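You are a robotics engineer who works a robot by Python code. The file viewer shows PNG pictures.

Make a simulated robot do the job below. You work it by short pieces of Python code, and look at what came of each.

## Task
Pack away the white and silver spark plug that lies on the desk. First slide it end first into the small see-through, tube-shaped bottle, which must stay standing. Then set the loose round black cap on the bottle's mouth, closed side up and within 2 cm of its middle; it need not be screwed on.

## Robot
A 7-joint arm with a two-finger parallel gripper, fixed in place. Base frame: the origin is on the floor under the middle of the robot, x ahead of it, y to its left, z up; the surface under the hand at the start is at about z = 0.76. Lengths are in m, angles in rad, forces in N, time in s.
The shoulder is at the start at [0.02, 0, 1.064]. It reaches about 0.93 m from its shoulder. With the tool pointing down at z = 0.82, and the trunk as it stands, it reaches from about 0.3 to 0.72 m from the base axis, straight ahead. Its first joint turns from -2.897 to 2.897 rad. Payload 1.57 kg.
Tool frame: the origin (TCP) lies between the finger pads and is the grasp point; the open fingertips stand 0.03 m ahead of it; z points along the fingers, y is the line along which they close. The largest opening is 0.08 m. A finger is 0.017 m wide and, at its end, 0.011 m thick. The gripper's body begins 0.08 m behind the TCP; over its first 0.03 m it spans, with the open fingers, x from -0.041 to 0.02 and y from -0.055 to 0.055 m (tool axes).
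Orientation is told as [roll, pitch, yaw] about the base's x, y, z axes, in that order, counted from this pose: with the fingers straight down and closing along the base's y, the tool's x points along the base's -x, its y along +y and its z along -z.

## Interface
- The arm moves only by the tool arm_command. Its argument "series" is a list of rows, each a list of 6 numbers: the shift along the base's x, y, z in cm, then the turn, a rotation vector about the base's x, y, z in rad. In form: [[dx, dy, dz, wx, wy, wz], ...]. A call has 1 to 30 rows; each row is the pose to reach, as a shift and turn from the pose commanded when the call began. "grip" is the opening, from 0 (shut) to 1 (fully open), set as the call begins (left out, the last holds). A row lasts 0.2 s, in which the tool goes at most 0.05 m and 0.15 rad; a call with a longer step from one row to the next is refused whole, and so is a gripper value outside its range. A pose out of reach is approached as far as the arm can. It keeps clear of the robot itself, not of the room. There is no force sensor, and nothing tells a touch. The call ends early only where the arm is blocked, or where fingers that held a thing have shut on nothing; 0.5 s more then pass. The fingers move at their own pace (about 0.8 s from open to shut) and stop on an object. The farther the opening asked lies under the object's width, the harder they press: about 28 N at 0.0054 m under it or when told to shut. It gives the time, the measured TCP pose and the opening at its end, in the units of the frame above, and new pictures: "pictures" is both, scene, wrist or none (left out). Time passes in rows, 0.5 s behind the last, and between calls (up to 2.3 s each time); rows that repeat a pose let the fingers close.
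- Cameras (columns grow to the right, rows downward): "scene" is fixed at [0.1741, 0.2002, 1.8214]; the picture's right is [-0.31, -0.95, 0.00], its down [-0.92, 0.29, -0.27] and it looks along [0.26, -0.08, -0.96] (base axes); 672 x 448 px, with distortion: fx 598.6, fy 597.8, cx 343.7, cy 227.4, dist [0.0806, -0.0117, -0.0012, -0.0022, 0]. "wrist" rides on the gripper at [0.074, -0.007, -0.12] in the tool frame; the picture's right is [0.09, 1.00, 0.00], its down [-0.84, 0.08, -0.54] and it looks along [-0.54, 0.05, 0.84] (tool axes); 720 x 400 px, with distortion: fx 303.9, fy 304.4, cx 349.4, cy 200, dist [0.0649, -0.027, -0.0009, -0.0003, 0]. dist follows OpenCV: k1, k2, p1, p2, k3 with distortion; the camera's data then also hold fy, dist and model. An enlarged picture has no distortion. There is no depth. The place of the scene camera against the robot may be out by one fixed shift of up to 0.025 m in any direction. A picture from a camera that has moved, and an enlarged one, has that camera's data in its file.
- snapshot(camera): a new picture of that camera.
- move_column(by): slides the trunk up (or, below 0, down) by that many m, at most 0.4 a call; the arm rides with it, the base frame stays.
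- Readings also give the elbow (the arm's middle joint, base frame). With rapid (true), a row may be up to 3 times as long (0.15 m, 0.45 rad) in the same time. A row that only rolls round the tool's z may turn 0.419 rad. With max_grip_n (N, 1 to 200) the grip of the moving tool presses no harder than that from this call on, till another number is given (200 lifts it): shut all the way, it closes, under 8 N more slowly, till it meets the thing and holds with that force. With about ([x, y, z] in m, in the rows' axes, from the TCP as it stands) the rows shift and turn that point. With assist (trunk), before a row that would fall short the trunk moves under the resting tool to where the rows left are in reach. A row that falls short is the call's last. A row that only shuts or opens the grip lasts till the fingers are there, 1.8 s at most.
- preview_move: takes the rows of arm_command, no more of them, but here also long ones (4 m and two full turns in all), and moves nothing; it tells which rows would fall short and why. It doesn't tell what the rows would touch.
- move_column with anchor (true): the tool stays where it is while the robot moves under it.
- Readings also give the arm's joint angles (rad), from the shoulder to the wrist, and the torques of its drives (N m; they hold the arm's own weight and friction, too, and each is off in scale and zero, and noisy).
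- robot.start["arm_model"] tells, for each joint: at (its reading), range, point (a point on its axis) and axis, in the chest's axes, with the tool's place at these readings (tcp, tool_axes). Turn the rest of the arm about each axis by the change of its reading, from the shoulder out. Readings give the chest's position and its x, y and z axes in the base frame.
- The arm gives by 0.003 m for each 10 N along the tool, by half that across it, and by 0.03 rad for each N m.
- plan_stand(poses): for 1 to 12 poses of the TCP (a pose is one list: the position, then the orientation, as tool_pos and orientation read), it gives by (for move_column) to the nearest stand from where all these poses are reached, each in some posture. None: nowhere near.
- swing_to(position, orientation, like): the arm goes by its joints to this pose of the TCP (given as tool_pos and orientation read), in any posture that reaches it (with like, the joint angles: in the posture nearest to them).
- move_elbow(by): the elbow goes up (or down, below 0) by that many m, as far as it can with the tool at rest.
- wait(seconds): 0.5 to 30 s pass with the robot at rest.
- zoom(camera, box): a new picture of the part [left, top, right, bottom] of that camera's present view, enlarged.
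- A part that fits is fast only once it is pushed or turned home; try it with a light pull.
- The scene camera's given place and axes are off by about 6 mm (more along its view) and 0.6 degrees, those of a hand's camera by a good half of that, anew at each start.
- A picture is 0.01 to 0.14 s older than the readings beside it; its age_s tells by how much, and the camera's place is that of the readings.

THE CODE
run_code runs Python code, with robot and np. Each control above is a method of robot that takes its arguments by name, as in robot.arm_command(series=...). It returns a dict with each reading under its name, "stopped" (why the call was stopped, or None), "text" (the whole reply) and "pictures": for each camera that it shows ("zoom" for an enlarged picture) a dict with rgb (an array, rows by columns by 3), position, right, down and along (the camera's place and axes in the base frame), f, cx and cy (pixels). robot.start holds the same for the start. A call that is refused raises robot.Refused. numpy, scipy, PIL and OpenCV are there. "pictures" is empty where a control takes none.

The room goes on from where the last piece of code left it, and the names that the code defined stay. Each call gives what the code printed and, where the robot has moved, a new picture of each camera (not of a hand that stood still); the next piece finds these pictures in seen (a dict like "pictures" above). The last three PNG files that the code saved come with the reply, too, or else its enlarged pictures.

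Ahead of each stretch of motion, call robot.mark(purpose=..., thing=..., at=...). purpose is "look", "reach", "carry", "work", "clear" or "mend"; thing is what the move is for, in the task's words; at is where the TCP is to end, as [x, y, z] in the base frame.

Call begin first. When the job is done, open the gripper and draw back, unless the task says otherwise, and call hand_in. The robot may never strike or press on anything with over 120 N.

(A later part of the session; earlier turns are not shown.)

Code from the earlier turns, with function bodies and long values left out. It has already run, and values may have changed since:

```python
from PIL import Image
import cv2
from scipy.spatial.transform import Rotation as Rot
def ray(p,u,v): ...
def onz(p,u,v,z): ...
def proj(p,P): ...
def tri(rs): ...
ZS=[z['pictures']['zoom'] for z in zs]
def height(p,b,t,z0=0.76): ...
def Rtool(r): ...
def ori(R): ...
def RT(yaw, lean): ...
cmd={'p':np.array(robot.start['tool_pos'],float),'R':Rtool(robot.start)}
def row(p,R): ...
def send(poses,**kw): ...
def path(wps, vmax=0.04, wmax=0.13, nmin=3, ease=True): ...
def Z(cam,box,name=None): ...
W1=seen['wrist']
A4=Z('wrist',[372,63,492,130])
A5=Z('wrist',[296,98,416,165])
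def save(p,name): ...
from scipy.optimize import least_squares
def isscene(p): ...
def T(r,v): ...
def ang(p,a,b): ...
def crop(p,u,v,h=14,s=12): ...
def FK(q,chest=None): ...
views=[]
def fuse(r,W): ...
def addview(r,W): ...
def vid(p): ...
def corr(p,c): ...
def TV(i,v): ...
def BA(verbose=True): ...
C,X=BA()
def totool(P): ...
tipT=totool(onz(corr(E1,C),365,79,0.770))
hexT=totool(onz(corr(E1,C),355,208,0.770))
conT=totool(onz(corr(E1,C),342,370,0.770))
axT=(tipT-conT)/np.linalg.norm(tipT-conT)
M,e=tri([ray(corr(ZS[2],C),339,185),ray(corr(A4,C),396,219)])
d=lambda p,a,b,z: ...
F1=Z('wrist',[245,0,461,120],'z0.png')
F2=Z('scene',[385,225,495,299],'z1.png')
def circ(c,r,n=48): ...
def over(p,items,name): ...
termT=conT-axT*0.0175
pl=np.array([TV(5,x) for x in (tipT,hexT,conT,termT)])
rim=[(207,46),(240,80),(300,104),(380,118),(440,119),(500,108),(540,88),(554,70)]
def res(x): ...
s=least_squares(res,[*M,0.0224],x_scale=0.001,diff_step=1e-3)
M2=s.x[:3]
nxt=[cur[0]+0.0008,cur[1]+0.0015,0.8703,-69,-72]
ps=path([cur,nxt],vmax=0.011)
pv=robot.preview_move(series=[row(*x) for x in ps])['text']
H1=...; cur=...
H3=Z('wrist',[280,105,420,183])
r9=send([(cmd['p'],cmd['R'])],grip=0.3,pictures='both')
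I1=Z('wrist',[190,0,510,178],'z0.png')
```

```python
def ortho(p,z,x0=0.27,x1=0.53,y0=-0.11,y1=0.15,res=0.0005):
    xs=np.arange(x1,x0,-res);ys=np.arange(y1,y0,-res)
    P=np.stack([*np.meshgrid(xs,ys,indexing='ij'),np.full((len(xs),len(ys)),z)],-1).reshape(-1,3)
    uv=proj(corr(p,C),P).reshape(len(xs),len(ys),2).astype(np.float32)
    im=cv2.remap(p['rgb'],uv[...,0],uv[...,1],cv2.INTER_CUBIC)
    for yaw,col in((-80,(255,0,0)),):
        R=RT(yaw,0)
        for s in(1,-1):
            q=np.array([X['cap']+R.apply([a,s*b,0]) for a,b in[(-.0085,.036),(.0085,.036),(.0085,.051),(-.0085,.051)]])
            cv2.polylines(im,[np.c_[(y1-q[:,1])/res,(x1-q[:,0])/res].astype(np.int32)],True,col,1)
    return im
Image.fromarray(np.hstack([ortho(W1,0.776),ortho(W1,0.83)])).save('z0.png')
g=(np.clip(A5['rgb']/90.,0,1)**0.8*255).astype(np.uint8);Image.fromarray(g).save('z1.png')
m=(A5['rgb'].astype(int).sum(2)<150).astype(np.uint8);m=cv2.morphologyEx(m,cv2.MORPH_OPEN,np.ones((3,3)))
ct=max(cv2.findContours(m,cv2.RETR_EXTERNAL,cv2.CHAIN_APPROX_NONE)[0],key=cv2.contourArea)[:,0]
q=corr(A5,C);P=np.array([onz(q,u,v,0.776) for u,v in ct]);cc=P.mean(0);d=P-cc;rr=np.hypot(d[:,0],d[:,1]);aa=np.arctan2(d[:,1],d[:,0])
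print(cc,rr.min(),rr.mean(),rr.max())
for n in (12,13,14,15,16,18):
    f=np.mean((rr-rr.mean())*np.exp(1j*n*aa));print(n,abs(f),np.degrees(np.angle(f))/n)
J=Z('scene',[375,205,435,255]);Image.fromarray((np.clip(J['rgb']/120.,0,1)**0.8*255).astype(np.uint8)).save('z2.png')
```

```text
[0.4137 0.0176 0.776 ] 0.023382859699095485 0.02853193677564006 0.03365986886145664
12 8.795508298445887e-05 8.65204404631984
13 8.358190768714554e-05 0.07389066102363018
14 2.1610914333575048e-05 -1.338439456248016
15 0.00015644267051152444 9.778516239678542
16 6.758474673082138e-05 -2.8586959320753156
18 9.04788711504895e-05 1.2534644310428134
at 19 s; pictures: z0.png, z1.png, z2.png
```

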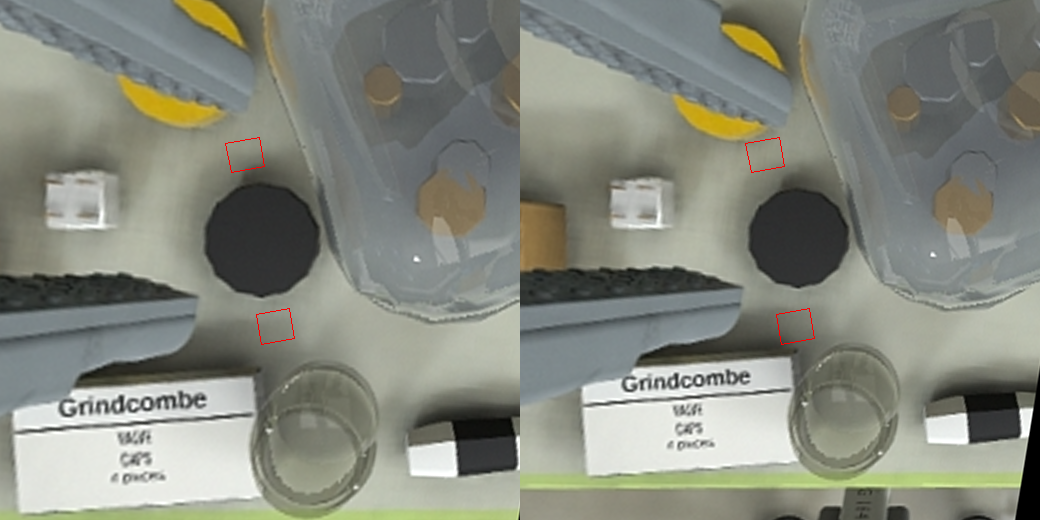

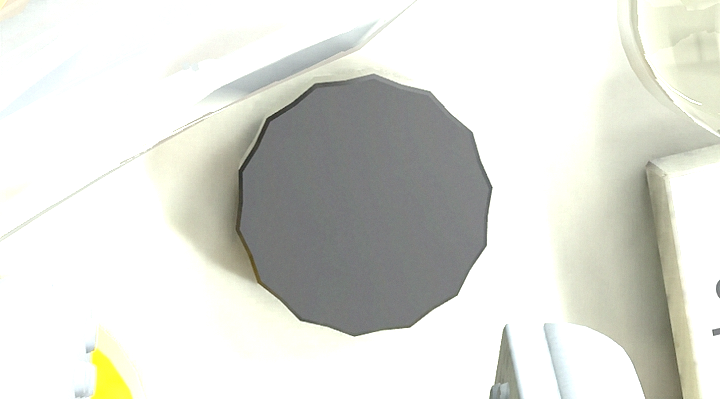

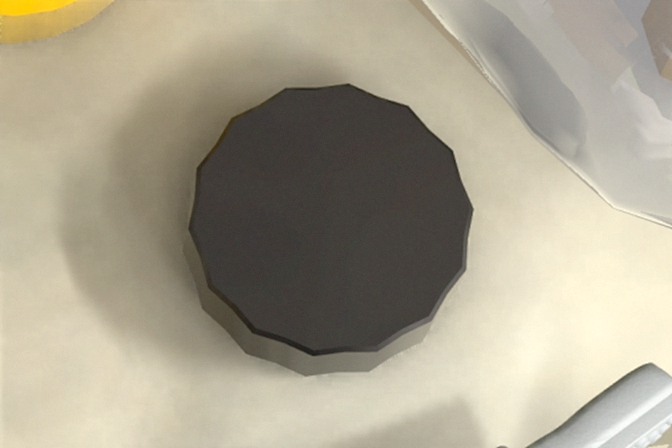

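```python
V=np.array([onz(corr(A5,C),u,v,0.777) for u,v in [(373,74),(430,92),(473,133),(492,187),(487,245),(457,295),(410,328),(354,336),(300,320),(258,282),(236,229),(239,170),(267,118),(315,84)]])
cc=V.mean(0);d=V-cc;print(cc,np.hypot(d[:,0],d[:,1]))
mid=(d+np.roll(d,1,0))/2;print(np.sort(np.degrees(np.arctan2(mid[:,1],mid[:,0]))))
for b,t in [((306,376),(316,356)),((366,372),(377,352)),((245,354),(254,333))]: print(height(corr(J,C),b,t,0.761))
print(onz(corr(J,C),331,219,0.777))
W9=r9['pictures']['wrist']
for uv in [(440,185),(560,175),(640,120)]:
    o,dd=ray(corr(W9,C),*uv);print([o+dd*t for t in (0.22,0.28,0.33)])
```

```text
[0.4097 0.0201 0.777 ] [0.029  0.0289 0.029  0.0289 0.0291 0.029  0.0292 0.029  0.0289 0.0289
 0.029  0.029  0.029  0.0289]
[-167.125  -141.5884 -115.4339  -89.5986  -64.0781  -38.6302  -12.8838
   12.9004   38.5933   64.3384   90.1206  115.785   141.7093  167.4478]
(array([0.3828, 0.0329, 0.761 ]), np.float64(0.7783355095848105), np.float64(0.00018684527564525612))
(array([0.38  , 0.0209, 0.761 ]), np.float64(0.7783685753040177), np.float64(0.0001953666687454976))
(array([0.3908, 0.0433, 0.761 ]), np.float64(0.7787541352672377), np.float64(0.0001603043209621625))
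[0.409  0.0203 0.777 ]
[array([ 0.4018, -0.0321,  0.8764]), array([ 0.4402, -0.0769,  0.8869]), array([ 0.4723, -0.1143,  0.8957])]
[array([0.446 , 0.0157, 0.8596]), array([ 0.4965, -0.0161,  0.8657]), array([ 0.5387, -0.0426,  0.8707])]
[array([0.4592, 0.038 , 0.827 ]), array([0.5134, 0.0123, 0.8241]), array([ 0.5585, -0.009 ,  0.8217])]
at 19 s; pictures: none, as the robot has not moved
```

```python
Rc=RT(-77.1,-25);capc=np.array([0.4095,0.0202,0.771]);Gc=capc-Rc.apply([0,0,0.025]);pre=Gc-Rc.apply([0,0,0.035])
nxt=[*pre,-77.1,-25]
ps=path([cur,[0.322,0.02,0.903,-70,-64],[0.392,0.052,0.89,-76,-34],nxt],vmax=0.025,wmax=0.11)
fp=np.array([[a,s*b,z] for a in(-.0085,.0085) for s in(1,-1) for b in(0.012,0.036,0.052) for z in np.linspace(-.08,.03,12)])
def clr(p,R):
    P=p+R.apply(fp);dr=np.hypot(P[:,0]-0.32,P[:,1]+0.0103)-0.029;dz=P[:,2]-0.85
    return np.min(np.hypot(np.maximum(dr,0),np.maximum(dz,0)))
cl=[round(float(clr(*x)),3) for x in ps+[(Gc,Rc)]];print(Gc,cl)
Pp=np.array([0.32,-0.0103,0.845])-Rc.apply([0,0,0.025])
pv=robot.preview_move(series=[row(*x) for x in ps]+[row(Gc,Rc),row(Gc+[0,0,.11],Rc),row(Pp+[0,0,.04],Rc),row(Pp,Rc)])['text'];print(pv)
if pv.startswith('every') and min(cl)>0.005:
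    robot.mark(purpose='reach',thing='black cap',at=Gc.tolist())
    r10=send(ps,grip=0.9,pictures='both');cur=nxt
    W10=r10['pictures']['wrist'];addview(r10,W10)
    u,v=proj(corr(W10,C),capc)[0]
    K1=Z('wrist',[int(u-108),int(v-60),int(u+108),int(v+60)],'z0.png')
    K2=Z('scene',[350,190,500,290],'z1.png')
```

```text
[0.4071 0.0305 0.7937] [0.013, 0.031, 0.03, 0.027, 0.023, 0.019, 0.019, 0.016, 0.015, 0.016, 0.016, 0.013]
every row is in reach
clock: 21.9
tool_pos: [0.4048, 0.0454, 0.8258]
orientation: [-0.003, -0.436, -1.347]
finger_gap: 0.072
joint angles: [-0.646, 0.653, -0.328, 2.161, -0.524, 0.483, 2.203]
joint torques: [-0.56, -14.78, -2.76, -4.69, -0.07, 0.41, 0.0]
elbow: [0.2209, 0.1344, 1.3294]
joints allow a turn about the tool's z of: [2.269, -5.76]
trunk travel left (down, up): [-0.244, 0.236]
chest position: [0.0, -0.0001, 1.065]
chest axes: [[1.0, 0.0, 0.0001], [0.0, 1.0, 0.0], [-0.0001, 0.0, 1.0]]
err [0.001  0.0005 0.0004] [-0.0003  0.0027 -0.0026]
at 22 s; pictures: scene, wrist, z0.png, z1.png
```

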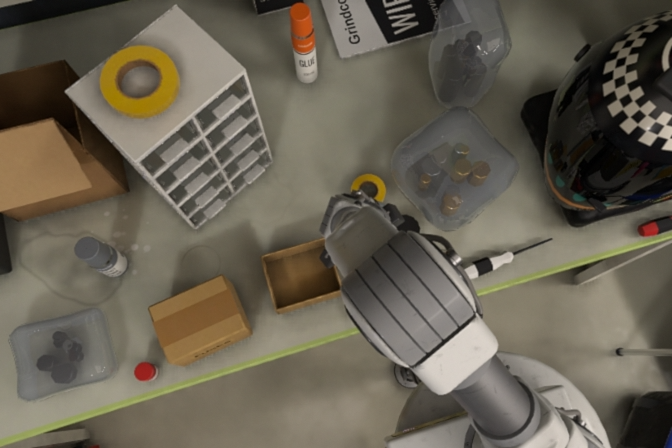

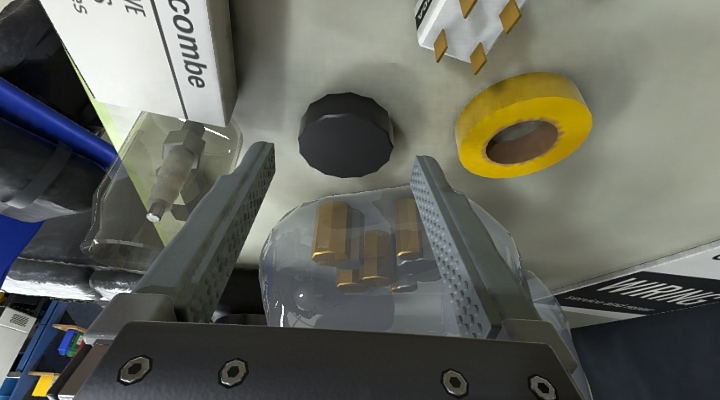

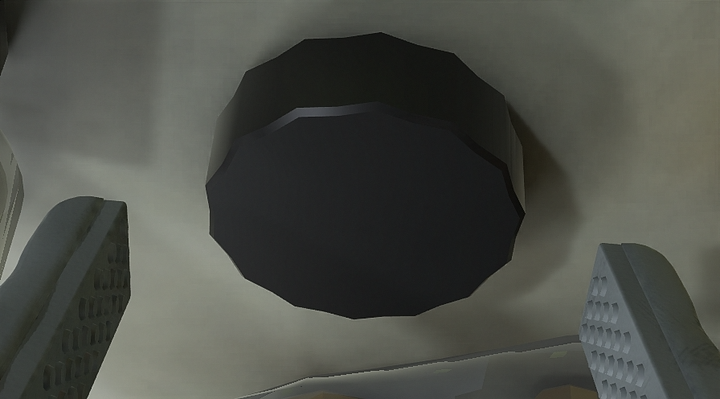

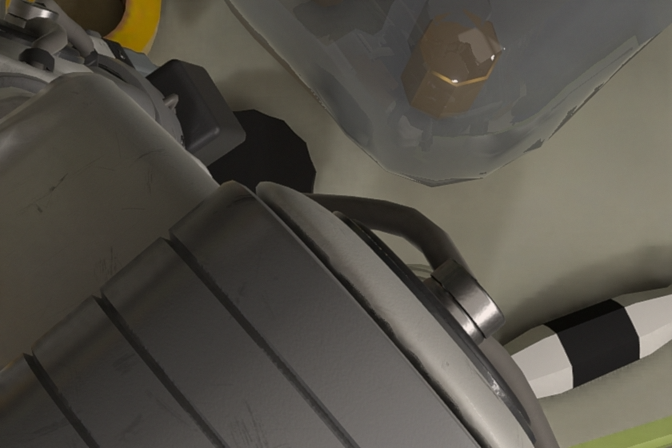

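```python
top=[(206,186),(210,233),(243,276),(295,306),(355,319),(415,316),(469,296),(512,260),(526,214)]
bot=[(246,71),(305,39),(381,32),(454,53),(503,97)]
def capverts(x,h,r=0.029):
    a=np.radians(x[3])+np.arange(14)*2*np.pi/14
    return np.array(x[:3])+np.c_[r*np.cos(a),r*np.sin(a),np.full(14,h)]
def fitcap(p,top,bot,x0):
    q=corr(p,C)
    def res(x):
        out=[]
        for L,h in((top,x[4]),(bot,0)):
            uv=proj(q,capverts(x,h))
            for t in L: out+=list(uv[np.argmin(np.linalg.norm(uv-t,axis=1))]-t)
        return out
    s=least_squares(res,x0,x_scale=[.001,.001,.001,1,.001]);return s.x,np.abs(s.fun).max()
xc,e=fitcap(K1,top,bot,[0.4095,0.0202,0.761,0,0.017]);print(xc,e)
over(K1,[(capverts([0.4095,0.0202,0.761,0],0.017),(255,0,0)),(capverts([0.4095,0.0202,0.761,0],0),(0,255,0))],'z0.png')
K3=Z('wrist',[20,100,320,280])
over(K3,[(circ([0.32,-0.0103,0.85],0.0226),(255,0,0)),(circ([0.32,-0.0103,0.761],0.0286),(0,255,0))],'z1.png')
```

```text
[ 0.4103  0.0201  0.76   -0.0021  0.0168] 2.6165486744795317
at 22 s; pictures: z0.png, z1.png
```

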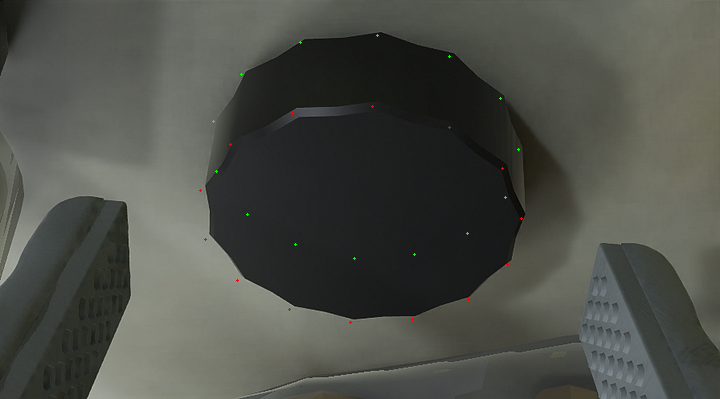

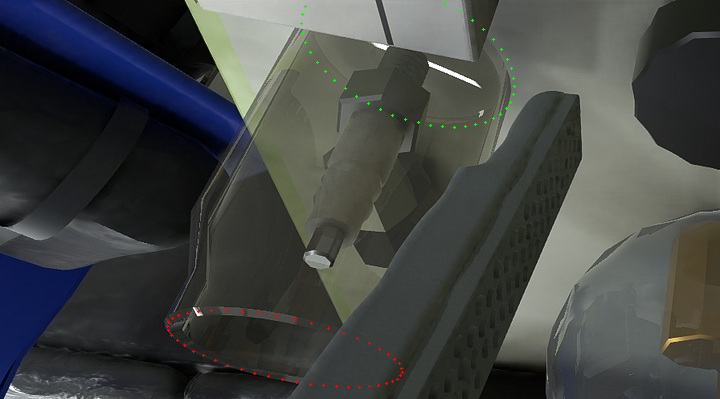

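```python
nxt=[Gc[0]+0.0002,Gc[1]-0.0002,Gc[2]-0.001,-77.1,-25]
robot.mark(purpose='reach',thing='black cap',at=[float(x) for x in nxt[:3]])
r11=send(path([cur,nxt],vmax=0.013));cur=nxt
r12=send([(cmd['p'],cmd['R'])],grip=0,max_grip_n=12,pictures='wrist')
W12=r12['pictures']['wrist'];addview(r12,W12)
L1=Z('wrist',[237,100,453,220],'z0.png')
```

```text
clock: 23.2
tool_pos: [0.4078, 0.0297, 0.7923]
orientation: [-0.002, -0.436, -1.347]
finger_gap: 0.072
joint angles: [-0.63, 0.75, -0.354, 2.15, -0.538, 0.387, 2.217]
joint torques: [-0.38, -15.73, -2.85, -4.0, 0.05, 0.7, -0.03]
elbow: [0.2451, 0.149, 1.3034]
joints allow a turn about the tool's z of: [2.269, -5.76]
trunk travel left (down, up): [-0.244, 0.236]
chest position: [0.0001, -0.0001, 1.065]
chest axes: [[1.0, 0.0, 0.0], [0.0, 1.0, 0.0], [0.0, 0.0, 1.0]]
err [ 0.0005 -0.0006 -0.0004] [-0.0001  0.0018 -0.0022]
clock: 24.4
tool_pos: [0.4078, 0.0297, 0.7923]
orientation: [-0.003, -0.436, -1.347]
finger_gap: 0.0561
joint angles: [-0.63, 0.75, -0.353, 2.15, -0.536, 0.387, 2.217]
joint torques: [-0.7, -16.31, -2.91, -3.66, 0.01, 0.47, 0.05]
elbow: [0.2451, 0.149, 1.3034]
joints allow a turn about the tool's z of: [2.269, -5.76]
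trunk travel left (down, up): [-0.244, 0.236]
chest position: [0.0001, -0.0001, 1.065]
chest axes: [[1.0, 0.0, 0.0], [0.0, 1.0, 0.0], [0.0, 0.0, 1.0]]
err [ 0.0005 -0.0006 -0.0004] [-0.0003  0.0027 -0.0026]
at 24 s; pictures: scene, wrist, z0.png
```

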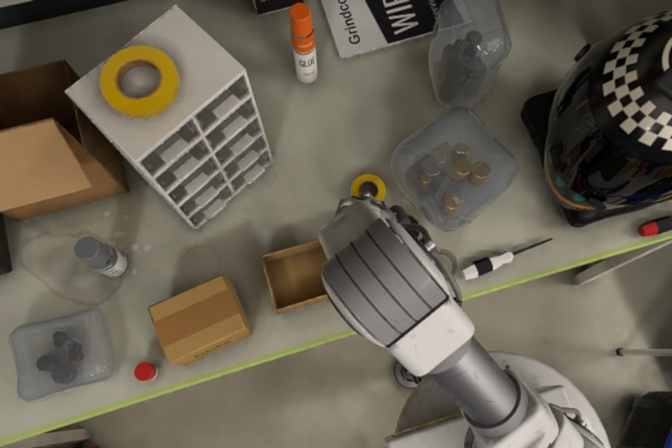

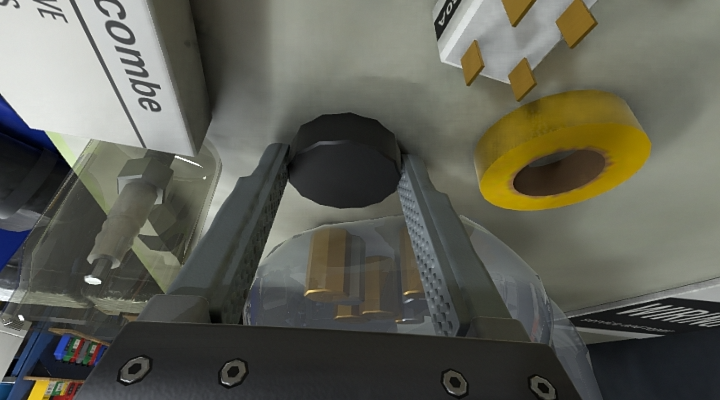

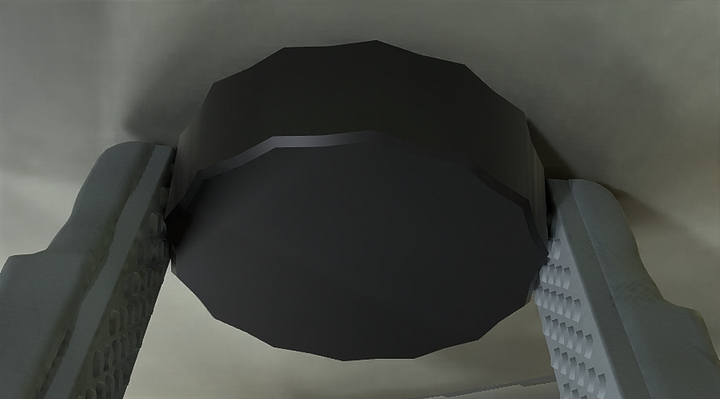

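```python
top2=[(171,270),(213,317),(273,347),(344,361),(414,358),(477,340),(527,303)]
bot2=[(213,84),(284,47),(376,40),(465,64),(526,113)]
xc2,e=fitcap(L1,top2,bot2,xc);print(xc2,e)
_,tp,tR=views[-1];capT=tR.inv().apply(xc2[:3]-tp);print(capT)
Mo=np.array([0.3202,-0.0103,0.850])
Pp=Mo-Rc.apply(capT)
nxt=[Pp[0],Pp[1],Pp[2]+0.008,-77.1,-25]
ps=path([cur,[cur[0]-0.002,cur[1]+0.003,0.865,-77.1,-25],[0.385,0.026,0.905,-77.1,-25],[Pp[0]+0.008,Pp[1]+0.003,Pp[2]+0.022,-77.1,-25],nxt],vmax=0.02)
cl=[round(float(clr(*x)),3) for x in ps];print(Pp,cl)
pv=robot.preview_move(series=[row(*x) for x in ps])['text'];print(pv)
if pv.startswith('every') and min(cl)>0.005 and e<5:
    robot.mark(purpose='carry',thing='black cap',at=(Pp-[0,0,0.01]).tolist())
    r13=send(ps,pictures='both');cur=nxt
    W13=r13['pictures']['wrist'];addview(r13,W13)
    N1=Z('wrist',[237,100,453,220],'z0.png')
    N2=Z('wrist',[190,20,510,198],'z1.png')
```

```text
[ 0.4105  0.02    0.76   -0.5894  0.017 ] 3.672736175389673
[ 0.0039 -0.      0.034 ]
[0.3178 0.0003 0.8824] [0.013, 0.013, 0.013, 0.012, 0.01, 0.013, 0.024, 0.024, 0.024, 0.024, 0.018, 0.01]
every row is in reach
clock: 27.2
tool_pos: [0.3171, 0.0014, 0.8906]
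orientation: [-0.002, -0.438, -1.348]
finger_gap: 0.0561
joint angles: [-0.702, 0.318, -0.405, 2.477, -0.674, 0.515, 2.276]
joint torques: [-0.43, -10.14, -1.23, -4.98, 0.0, 0.52, -0.06]
elbow: [0.1376, 0.0841, 1.3977]
joints allow a turn about the tool's z of: [2.443, -5.585]
trunk travel left (down, up): [-0.244, 0.236]
chest position: [0.0001, -0.0001, 1.0651]
chest axes: [[1.0, 0.0, 0.0], [0.0, 1.0, 0.0], [0.0, 0.0, 1.0]]
err [-0.0007  0.0011  0.0002] [-0.002   0.0014 -0.0032]
at 27 s; pictures: scene, wrist, z0.png, z1.png
```

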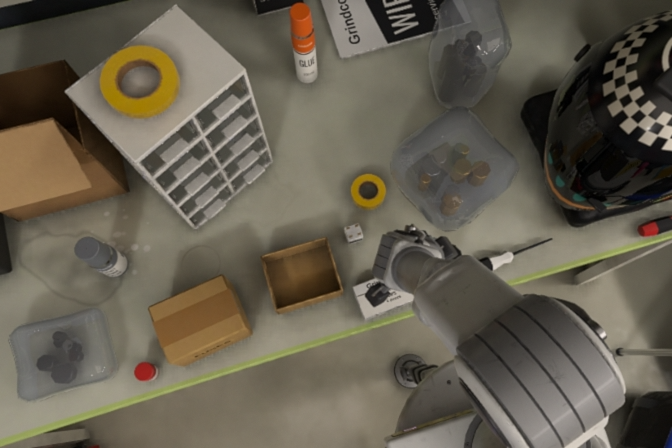

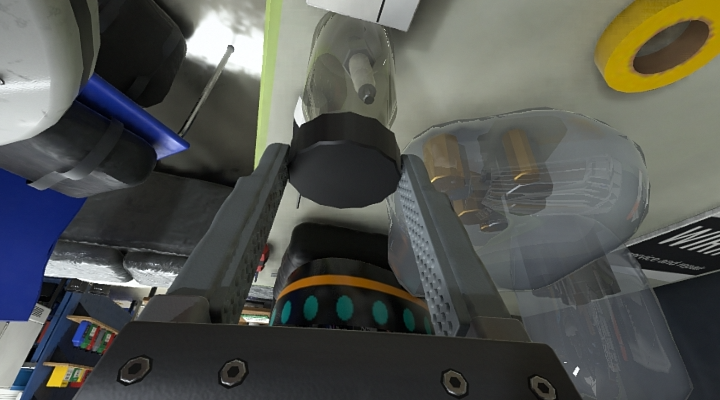

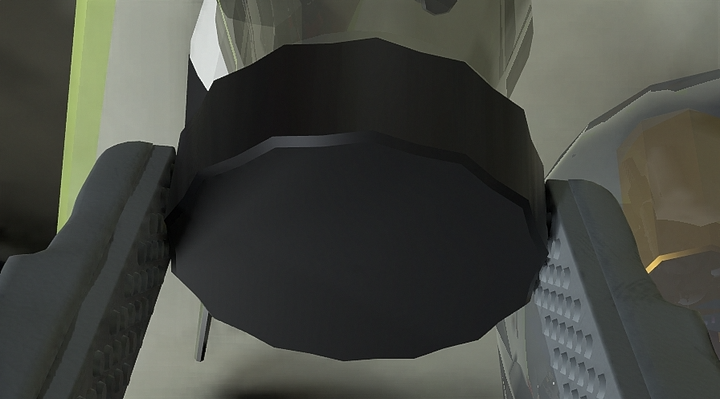

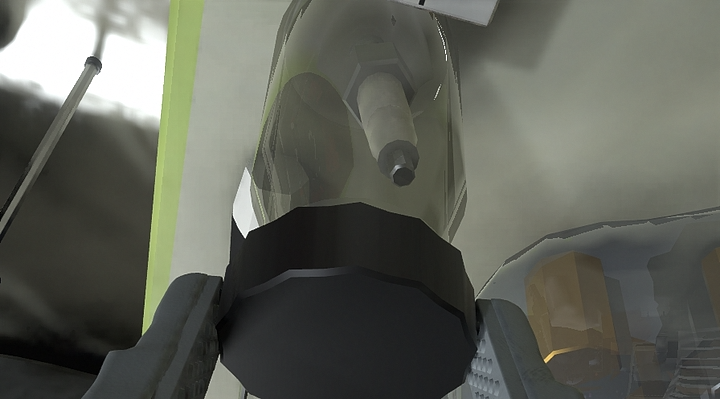

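```python
print(TV(-1,capT))
over(N2,[(circ([0.3202,-0.0103,0.85],0.0226),(255,0,0)),(circ([0.3202,-0.0103,0.827],0.0286),(0,255,0)),(circ([0.3202,-0.0103,0.762],0.0286),(0,255,255))],'z0.png')
q=corr(H1,C)
def onplane(q,u,v,P0,n):
    o,d=ray(q,u,v);return o+d*((P0-o)@n)/(d@n)
n=(Mo-q['position'])*[1,1,0];n/=np.linalg.norm(n)
for uv in [(244,276),(245,222),(223,147),(454,295),(460,243),(496,172)]:
    P=onplane(q,*uv,Mo,n);print(P,np.hypot(*(P-Mo)[:2]))
```

```text
[ 0.3195 -0.0096  0.8579]
[ 0.2985 -0.0194  0.8497] 0.023521383906445353
[ 0.2982 -0.0195  0.8384] 0.023847990450246045
[ 0.2933 -0.0216  0.8237] 0.02913887725895201
[ 0.3411 -0.0015  0.8497] 0.022703190166638205
[ 0.3411 -0.0016  0.8386] 0.02260546239631459
[0.3463 0.0006 0.8235] 0.028316456038953688
at 27 s; pictures: z0.png
```

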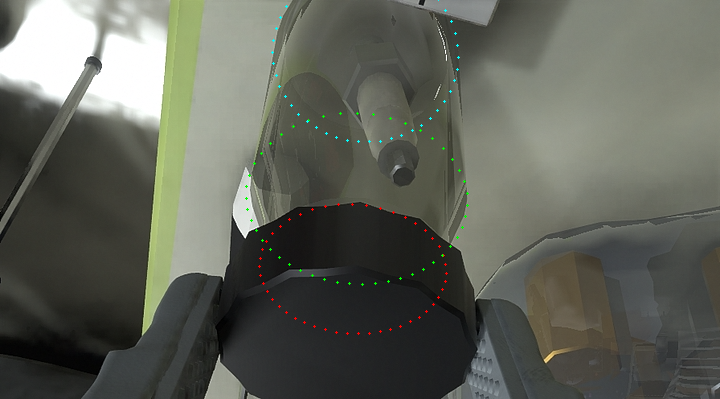

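```python
nxt=[cur[0]+0.001,cur[1]-0.0004,cur[2]-0.011,-77.1,-25]
robot.mark(purpose='carry',thing='black cap',at=[float(x) for x in nxt[:3]])
r14=send(path([cur,nxt],vmax=0.005),pictures='wrist');cur=nxt
W14=r14['pictures']['wrist'];addview(r14,W14);print(TV(-1,capT))
O1=Z('wrist',[237,100,453,220],'z0.png')
O2=Z('wrist',[190,20,510,198],'z1.png')
```

```text
clock: 28.4
tool_pos: [0.3186, -0.0002, 0.8814]
orientation: [-0.01, -0.438, -1.344]
finger_gap: 0.0562
joint angles: [-0.695, 0.354, -0.408, 2.473, -0.682, 0.483, 2.283]
joint torques: [-0.8, -8.64, -1.23, -4.07, 0.15, -0.45, 0.15]
elbow: [0.1451, 0.0874, 1.3899]
joints allow a turn about the tool's z of: [2.443, -5.76]
trunk travel left (down, up): [-0.244, 0.236]
chest position: [0.0, -0.0001, 1.0652]
chest axes: [[1.0, 0.0, 0.0002], [0.0, 1.0, 0.0], [-0.0002, 0.0, 1.0]]
err [-0.0002 -0.0001  0.002 ] [-0.0037  0.0085 -0.0026]
[ 0.321  -0.0111  0.8486]
at 28 s; pictures: scene, wrist, z0.png, z1.png
```

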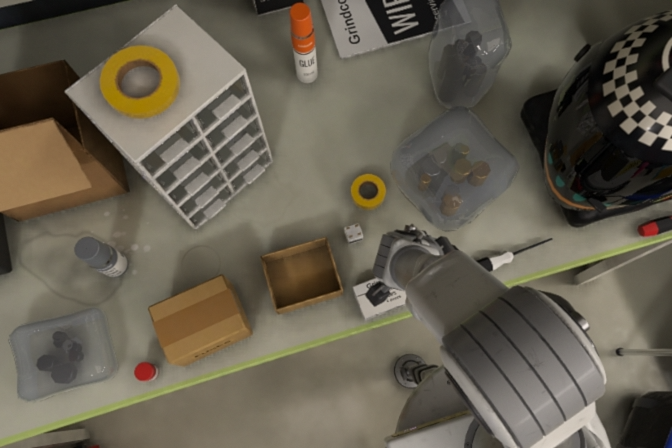

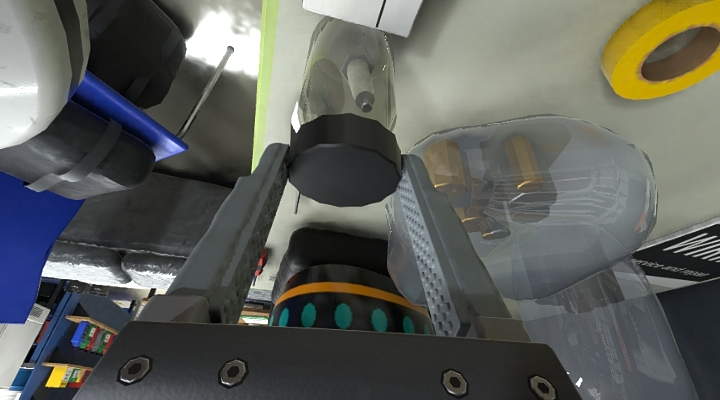

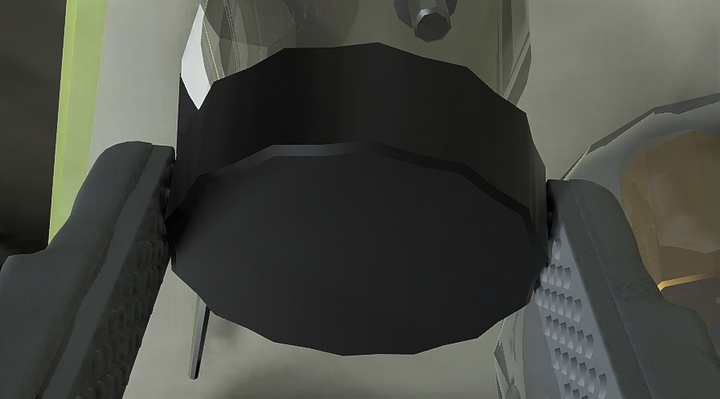

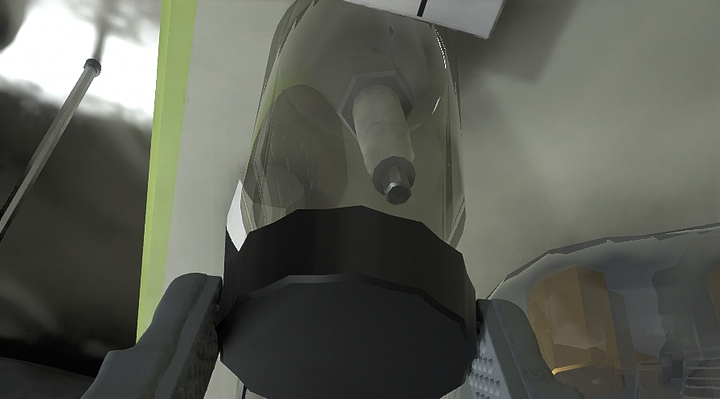

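```python
def capv6(x,h,r=0.029):
    a=np.arange(14)*2*np.pi/14
    return x[:3]+Rot.from_rotvec(x[3:6]).apply(np.c_[r*np.cos(a),r*np.sin(a),np.full(14,h)])
def fit6(p,top,bot,x0):
    q=corr(p,C)
    def res(x):
        out=[]
        for L,h in((top,0.0168),(bot,0)):
            uv=proj(q,capv6(x,h))
            for t in L: out+=list(uv[np.argmin(np.linalg.norm(uv-t,axis=1))]-t)
        return out
    s=least_squares(res,x0,x_scale=[.001]*3+[.02]*3);return s.x,np.abs(s.fun).max()
print(fit6(L1,top2,bot2,[*xc2[:3],0,0,0]))
print(fit6(N1,[(171,269),(213,316),(273,346),(344,360),(414,358),(477,340),(527,303)],[(214,81),(284,44),(376,37),(465,61),(525,110)],[*TV(-2,capT),0,0,0]))
x6,e=fit6(O1,[(172,267),(213,312),(273,341),(343,355),(414,354),(476,337),(527,303)],[(214,82),(285,48),(378,42),(467,66),(526,114)],[*TV(-1,capT),0,0,0]);print(x6,e,np.degrees(x6[3:]))
print(capv6(x6,0))
O3=Z('wrist',[270,60,430,149])
def enh(p,lo=30,hi=170):
    q=dict(p);q['rgb']=(np.clip((p['rgb'].astype(float)-lo)/(hi-lo),0,1)*255).astype(np.uint8);return q
it=[(circ([0.3202,-0.0103,0.8385],0.023),(255,0,0)),(circ([0.3202,-0.0103,0.8236],0.0287),(0,255,0)),(circ([0.3202,-0.0103,0.762],0.0287),(0,255,255))]
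over(enh(O3),it,'z0.png');over(enh(O2),it,'z1.png');over(enh(N2),it,'z2.png')
```

```text
(array([ 0.4106,  0.0197,  0.76  , -0.0085, -0.0118, -0.0051]), np.float64(3.8279817226576824))
(array([ 0.3196, -0.0098,  0.8577, -0.0208, -0.0187, -0.0027]), np.float64(3.965935561538288))
[ 0.3212 -0.011   0.8482  0.0228 -0.0057 -0.008 ] 3.8793394333239917 [ 1.3085 -0.3273 -0.4611]
[[ 0.3502 -0.0113  0.8484]
 [ 0.3474  0.0013  0.8487]
 [ 0.3394  0.0115  0.8489]
 [ 0.3278  0.0172  0.8489]
 [ 0.3149  0.0173  0.8488]
 [ 0.3033  0.0118  0.8487]
 [ 0.2951  0.0018  0.8484]
 [ 0.2922 -0.0108  0.8481]
 [ 0.2949 -0.0234  0.8478]
 [ 0.3029 -0.0335  0.8476]
 [ 0.3145 -0.0392  0.8476]
 [ 0.3274 -0.0393  0.8476]
 [ 0.3391 -0.0338  0.8478]
 [ 0.3472 -0.0238  0.8481]]
at 28 s; pictures: z0.png, z1.png, z2.png
```

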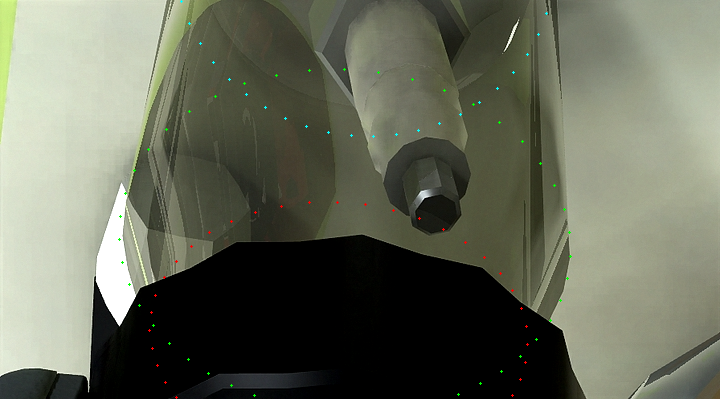

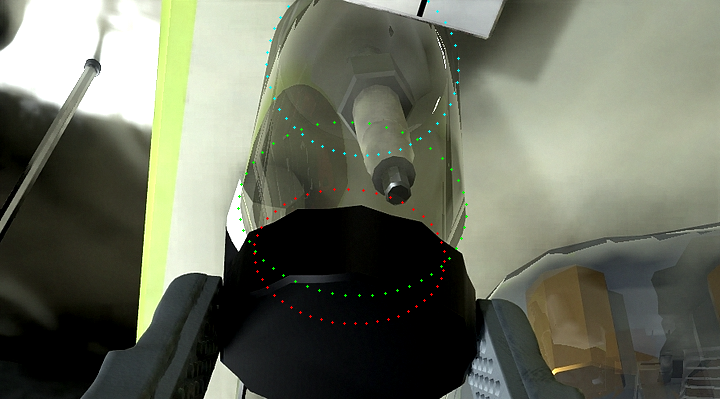

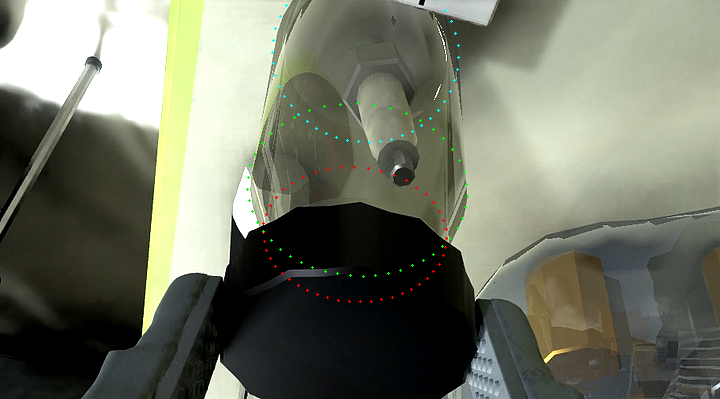

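```python
print(fit6(K1,top,bot,[*xc[:3],0,0,0]))
for z in (0.8485,0.850):
    print(z,'A4',onz(corr(A4,C),396,219,z)-cc,'scene',onz(corr(ZS[2],C),339,185,z)-onz(corr(J,C),331,219,0.777))
print('moved',x6[:3]-xc2[:3])
def big(p,items,box,s,lo,hi):
    q=corr(p,C);im=enh(p,lo,hi)['rgb'][box[1]:box[3],box[0]:box[2]];im=cv2.resize(im,None,fx=s,fy=s,interpolation=cv2.INTER_CUBIC)
    for P,col in items:
        for u,v in proj(q,P): cv2.circle(im,(int((u-box[0]+.5)*s),int((v-box[1]+.5)*s)),2,col,-1)
    return im
it=[(circ([0.3202,-0.0103,0.8495],0.023),(255,0,0))]
Image.fromarray(big(A4,it,(240,50,560,380),3,50,150)).save('z0.png')
Image.fromarray(big(ZS[2],it,(200,50,480,320),3,40,130)).save('z1.png')
Image.fromarray(big(K3,it,(140,220,420,399),4,10,110)).save('z2.png')
```

```text
(array([ 0.4105,  0.0198,  0.7597, -0.0057, -0.0079,  0.0036]), np.float64(2.639718854969658))
0.8485 A4 [-0.089  -0.0315  0.0715] scene [-0.0899 -0.0291  0.0715]
0.85 A4 [-0.0886 -0.0316  0.073 ] scene [-0.0901 -0.0288  0.073 ]
moved [-0.0893 -0.031   0.0883]
at 28 s; pictures: z0.png, z1.png, z2.png
```

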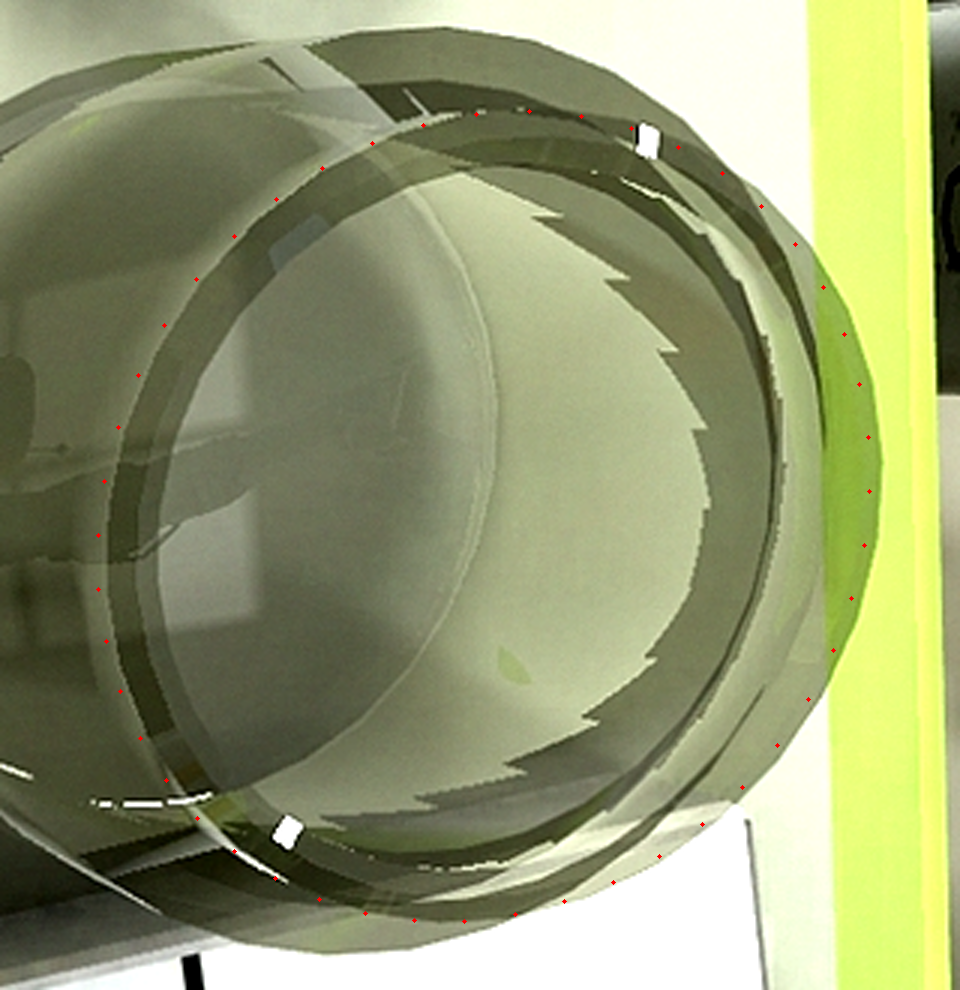

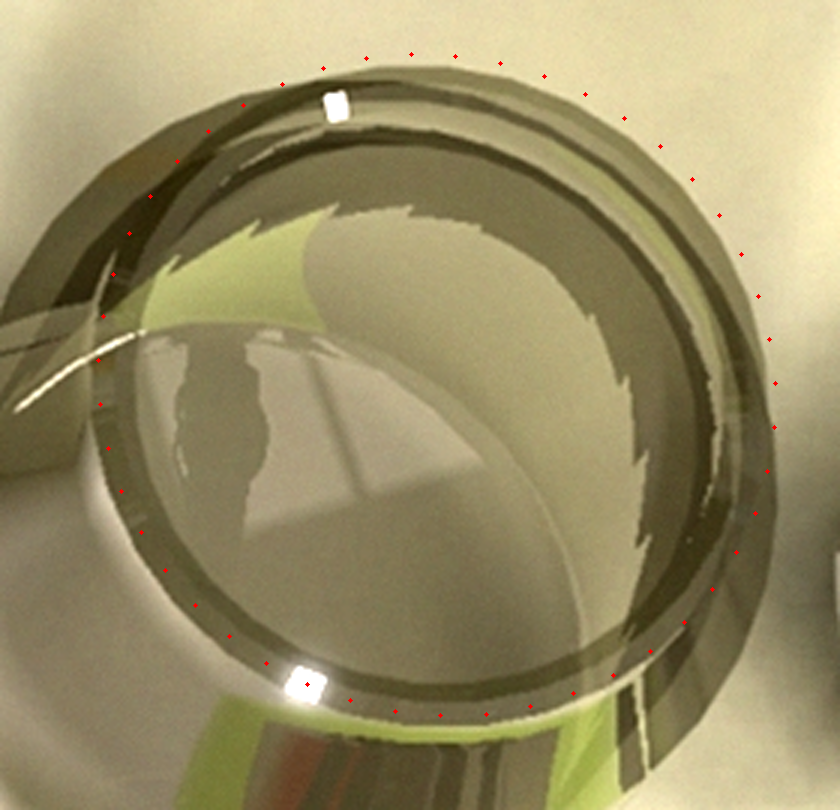

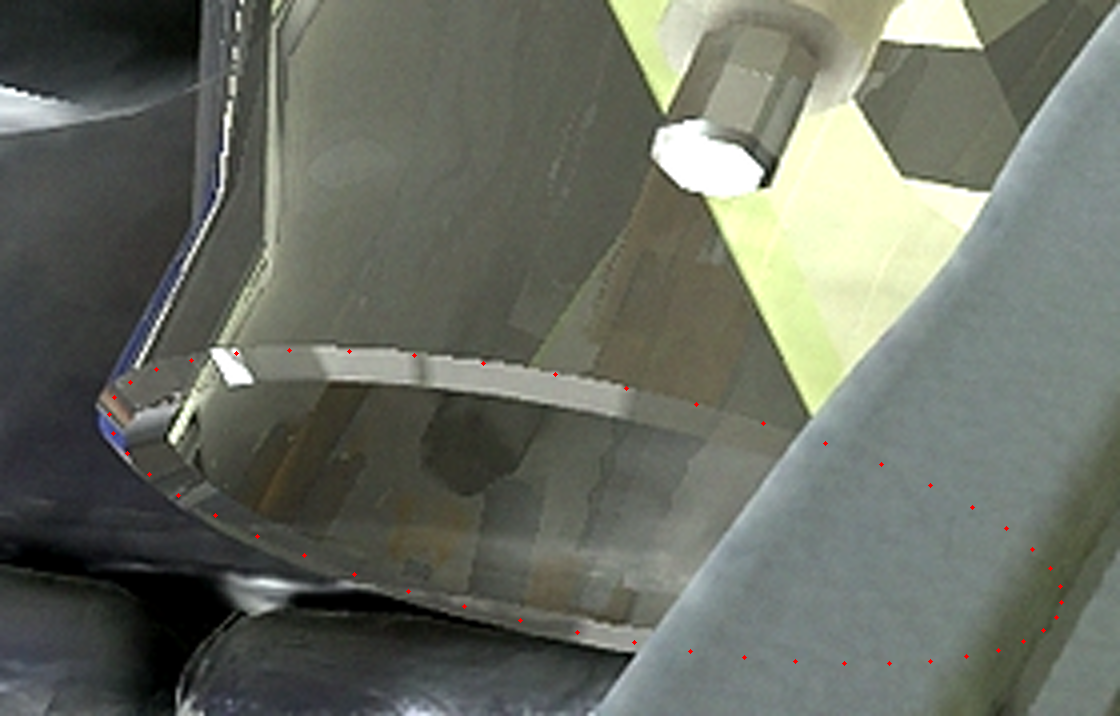

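```python
Tm,e=tri([ray(corr(K3,C),317,259.5),ray(corr(N1,C),432,26),ray(corr(I1,C),411,262)]);print(Tm,e)
print(proj(corr(N1,C),Tm),proj(corr(O1,C),Tm),proj(corr(N2,C),Tm),proj(corr(O2,C),Tm))
Tm,e=tri([ray(corr(K3,C),317,259.5),ray(corr(N2,C),403,177),ray(corr(I1,C),411,262)]);print(Tm,e)
print('N2',proj(corr(N2,C),Tm)-[403,177],'O2',proj(corr(O2,C),Tm)-[398,195])
def orth2(p,z,c=(0.32,-0.0),h=0.045,res=0.00018):
    xs=np.arange(c[0]-h,c[0]+h,res);ys=np.arange(c[1]+h,c[1]-h,-res)
    XX,YY=np.meshgrid(xs,ys);P=np.c_[XX.ravel(),YY.ravel(),np.full(XX.size,z)]
    uv=proj(corr(p,C),P).reshape(*XX.shape,2).astype(np.float32)
    im=cv2.remap(enh(p)['rgb'],uv[...,0],uv[...,1],cv2.INTER_CUBIC)
    for q in circ([0.3202,-0.0103,z],0.0287): cv2.circle(im,(int((q[0]-xs[0])/res),int((ys[0]-q[1])/res)),1,(255,0,0),-1)
    return im
Image.fromarray(np.hstack([orth2(N2,0.8236),orth2(O2,0.8236)])).save('z0.png')
```

```text
[0.3245 0.0075 0.8364] [np.float64(0.001749282684410123), np.float64(0.001609491341818923), np.float64(0.000390729260366848)]
[[427.369   16.7389]] [[421.3051  48.5155]] [[394.7927 187.7468]] [[390.6535 209.4373]]
[0.3242 0.0104 0.8364] [np.float64(0.00030550088540411304), np.float64(0.0011598366448115109), np.float64(0.0013598018582385407)]
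N2 [[-4.9863  0.8627]] O2 [[-4.0423  4.4752]]
at 28 s; pictures: z0.png
```

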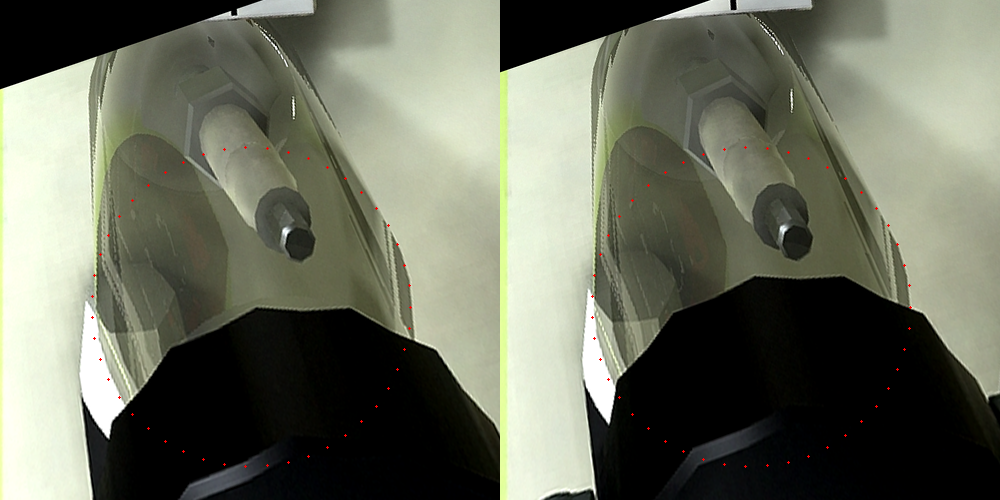

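```python
cb=cmd['p']+cmd['R'].apply(capT)
def capwp(c,lean): return [*(np.array(c)-RT(-77.1,lean).apply(capT)),-77.1,lean]
cb2=cb+[-0.0008,0.0014,0]
wps=[capwp(cb+[0,0,0.0032],-25.6),capwp(cb2+[0,0,0.004],-26.5),capwp(cb2+[0,0,0.002],-26.5),capwp(cb2,-26.5)]
robot.mark(purpose='mend',thing='black cap',at=[float(x) for x in wps[-1][:3]])
r15=send([(np.array(w[:3]),RT(*w[3:])) for w in wps],pictures='wrist');cur=wps[-1]
W15=r15['pictures']['wrist'];addview(r15,W15);print(TV(-1,capT))
P1=Z('wrist',[237,100,453,220],'z0.png')
P2=Z('wrist',[190,20,510,198],'z1.png')
```

```text
clock: 29.4
tool_pos: [0.318, 0.0024, 0.8803]
orientation: [-0.004, -0.461, -1.346]
finger_gap: 0.0561
joint angles: [-0.735, 0.37, -0.421, 2.475, -0.707, 0.489, 2.337]
joint torques: [-0.76, -10.8, -2.16, -3.86, -0.08, 0.45, 0.11]
elbow: [0.149, 0.0963, 1.3874]
joints allow a turn about the tool's z of: [2.443, -5.76]
trunk travel left (down, up): [-0.244, 0.236]
chest position: [0.0001, -0.0001, 1.0651]
chest axes: [[1.0, 0.0, -0.0001], [0.0, 1.0, 0.0], [0.0001, 0.0, 1.0]]
err [0.0002 0.0003 0.0011] [ 0.0007  0.0038 -0.0021]
[ 0.3205 -0.0088  0.8474]
at 29 s; pictures: scene, wrist, z0.png, z1.png
```

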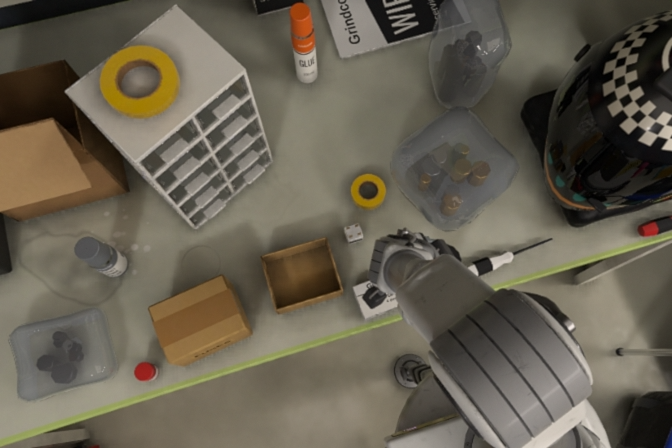

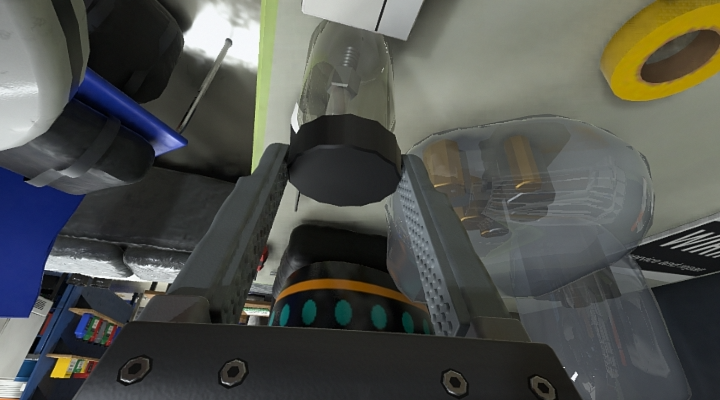

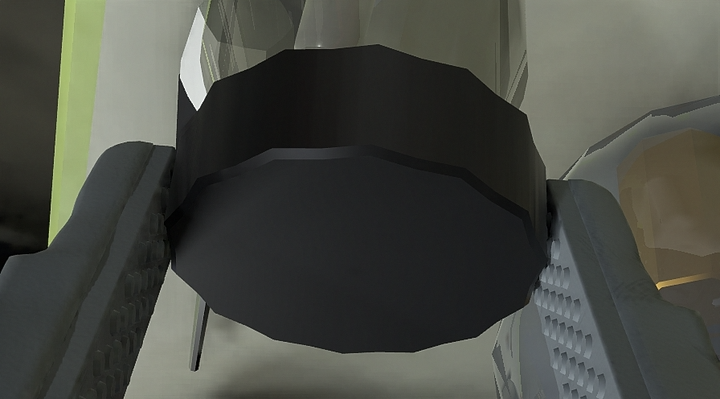

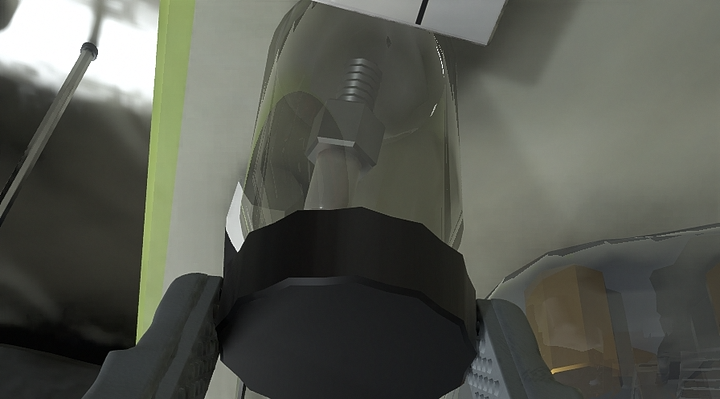

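```python
x7,e=fit6(P1,[(172,266),(213,310),(273,339),(343,353),(413,352),(476,336),(527,302)],[(214,83),(285,50),(378,44),(467,68),(527,115)],[*TV(-1,capT),0,0,0]);print(x7,e,np.degrees(x7[3:]))
P3=Z('wrist',[190,5,510,183])
Image.fromarray(np.hstack([orth2(O2,0.8236),orth2(P3,0.8236)])).save('z0.png')
Image.fromarray(np.hstack([orth2(O2,0.762),orth2(P3,0.762)])).save('z1.png')
for r in (r13,r14,r15): print(r['joint torques'])
```

```text
[ 0.3206 -0.0086  0.847   0.0183 -0.0116 -0.0085] 3.4699922520780433 [ 1.0511 -0.6651 -0.4865]
[-0.43, -10.14, -1.23, -4.98, 0.0, 0.52, -0.06]
[-0.8, -8.64, -1.23, -4.07, 0.15, -0.45, 0.15]
[-0.76, -10.8, -2.16, -3.86, -0.08, 0.45, 0.11]
at 29 s; pictures: z0.png, z1.png
```

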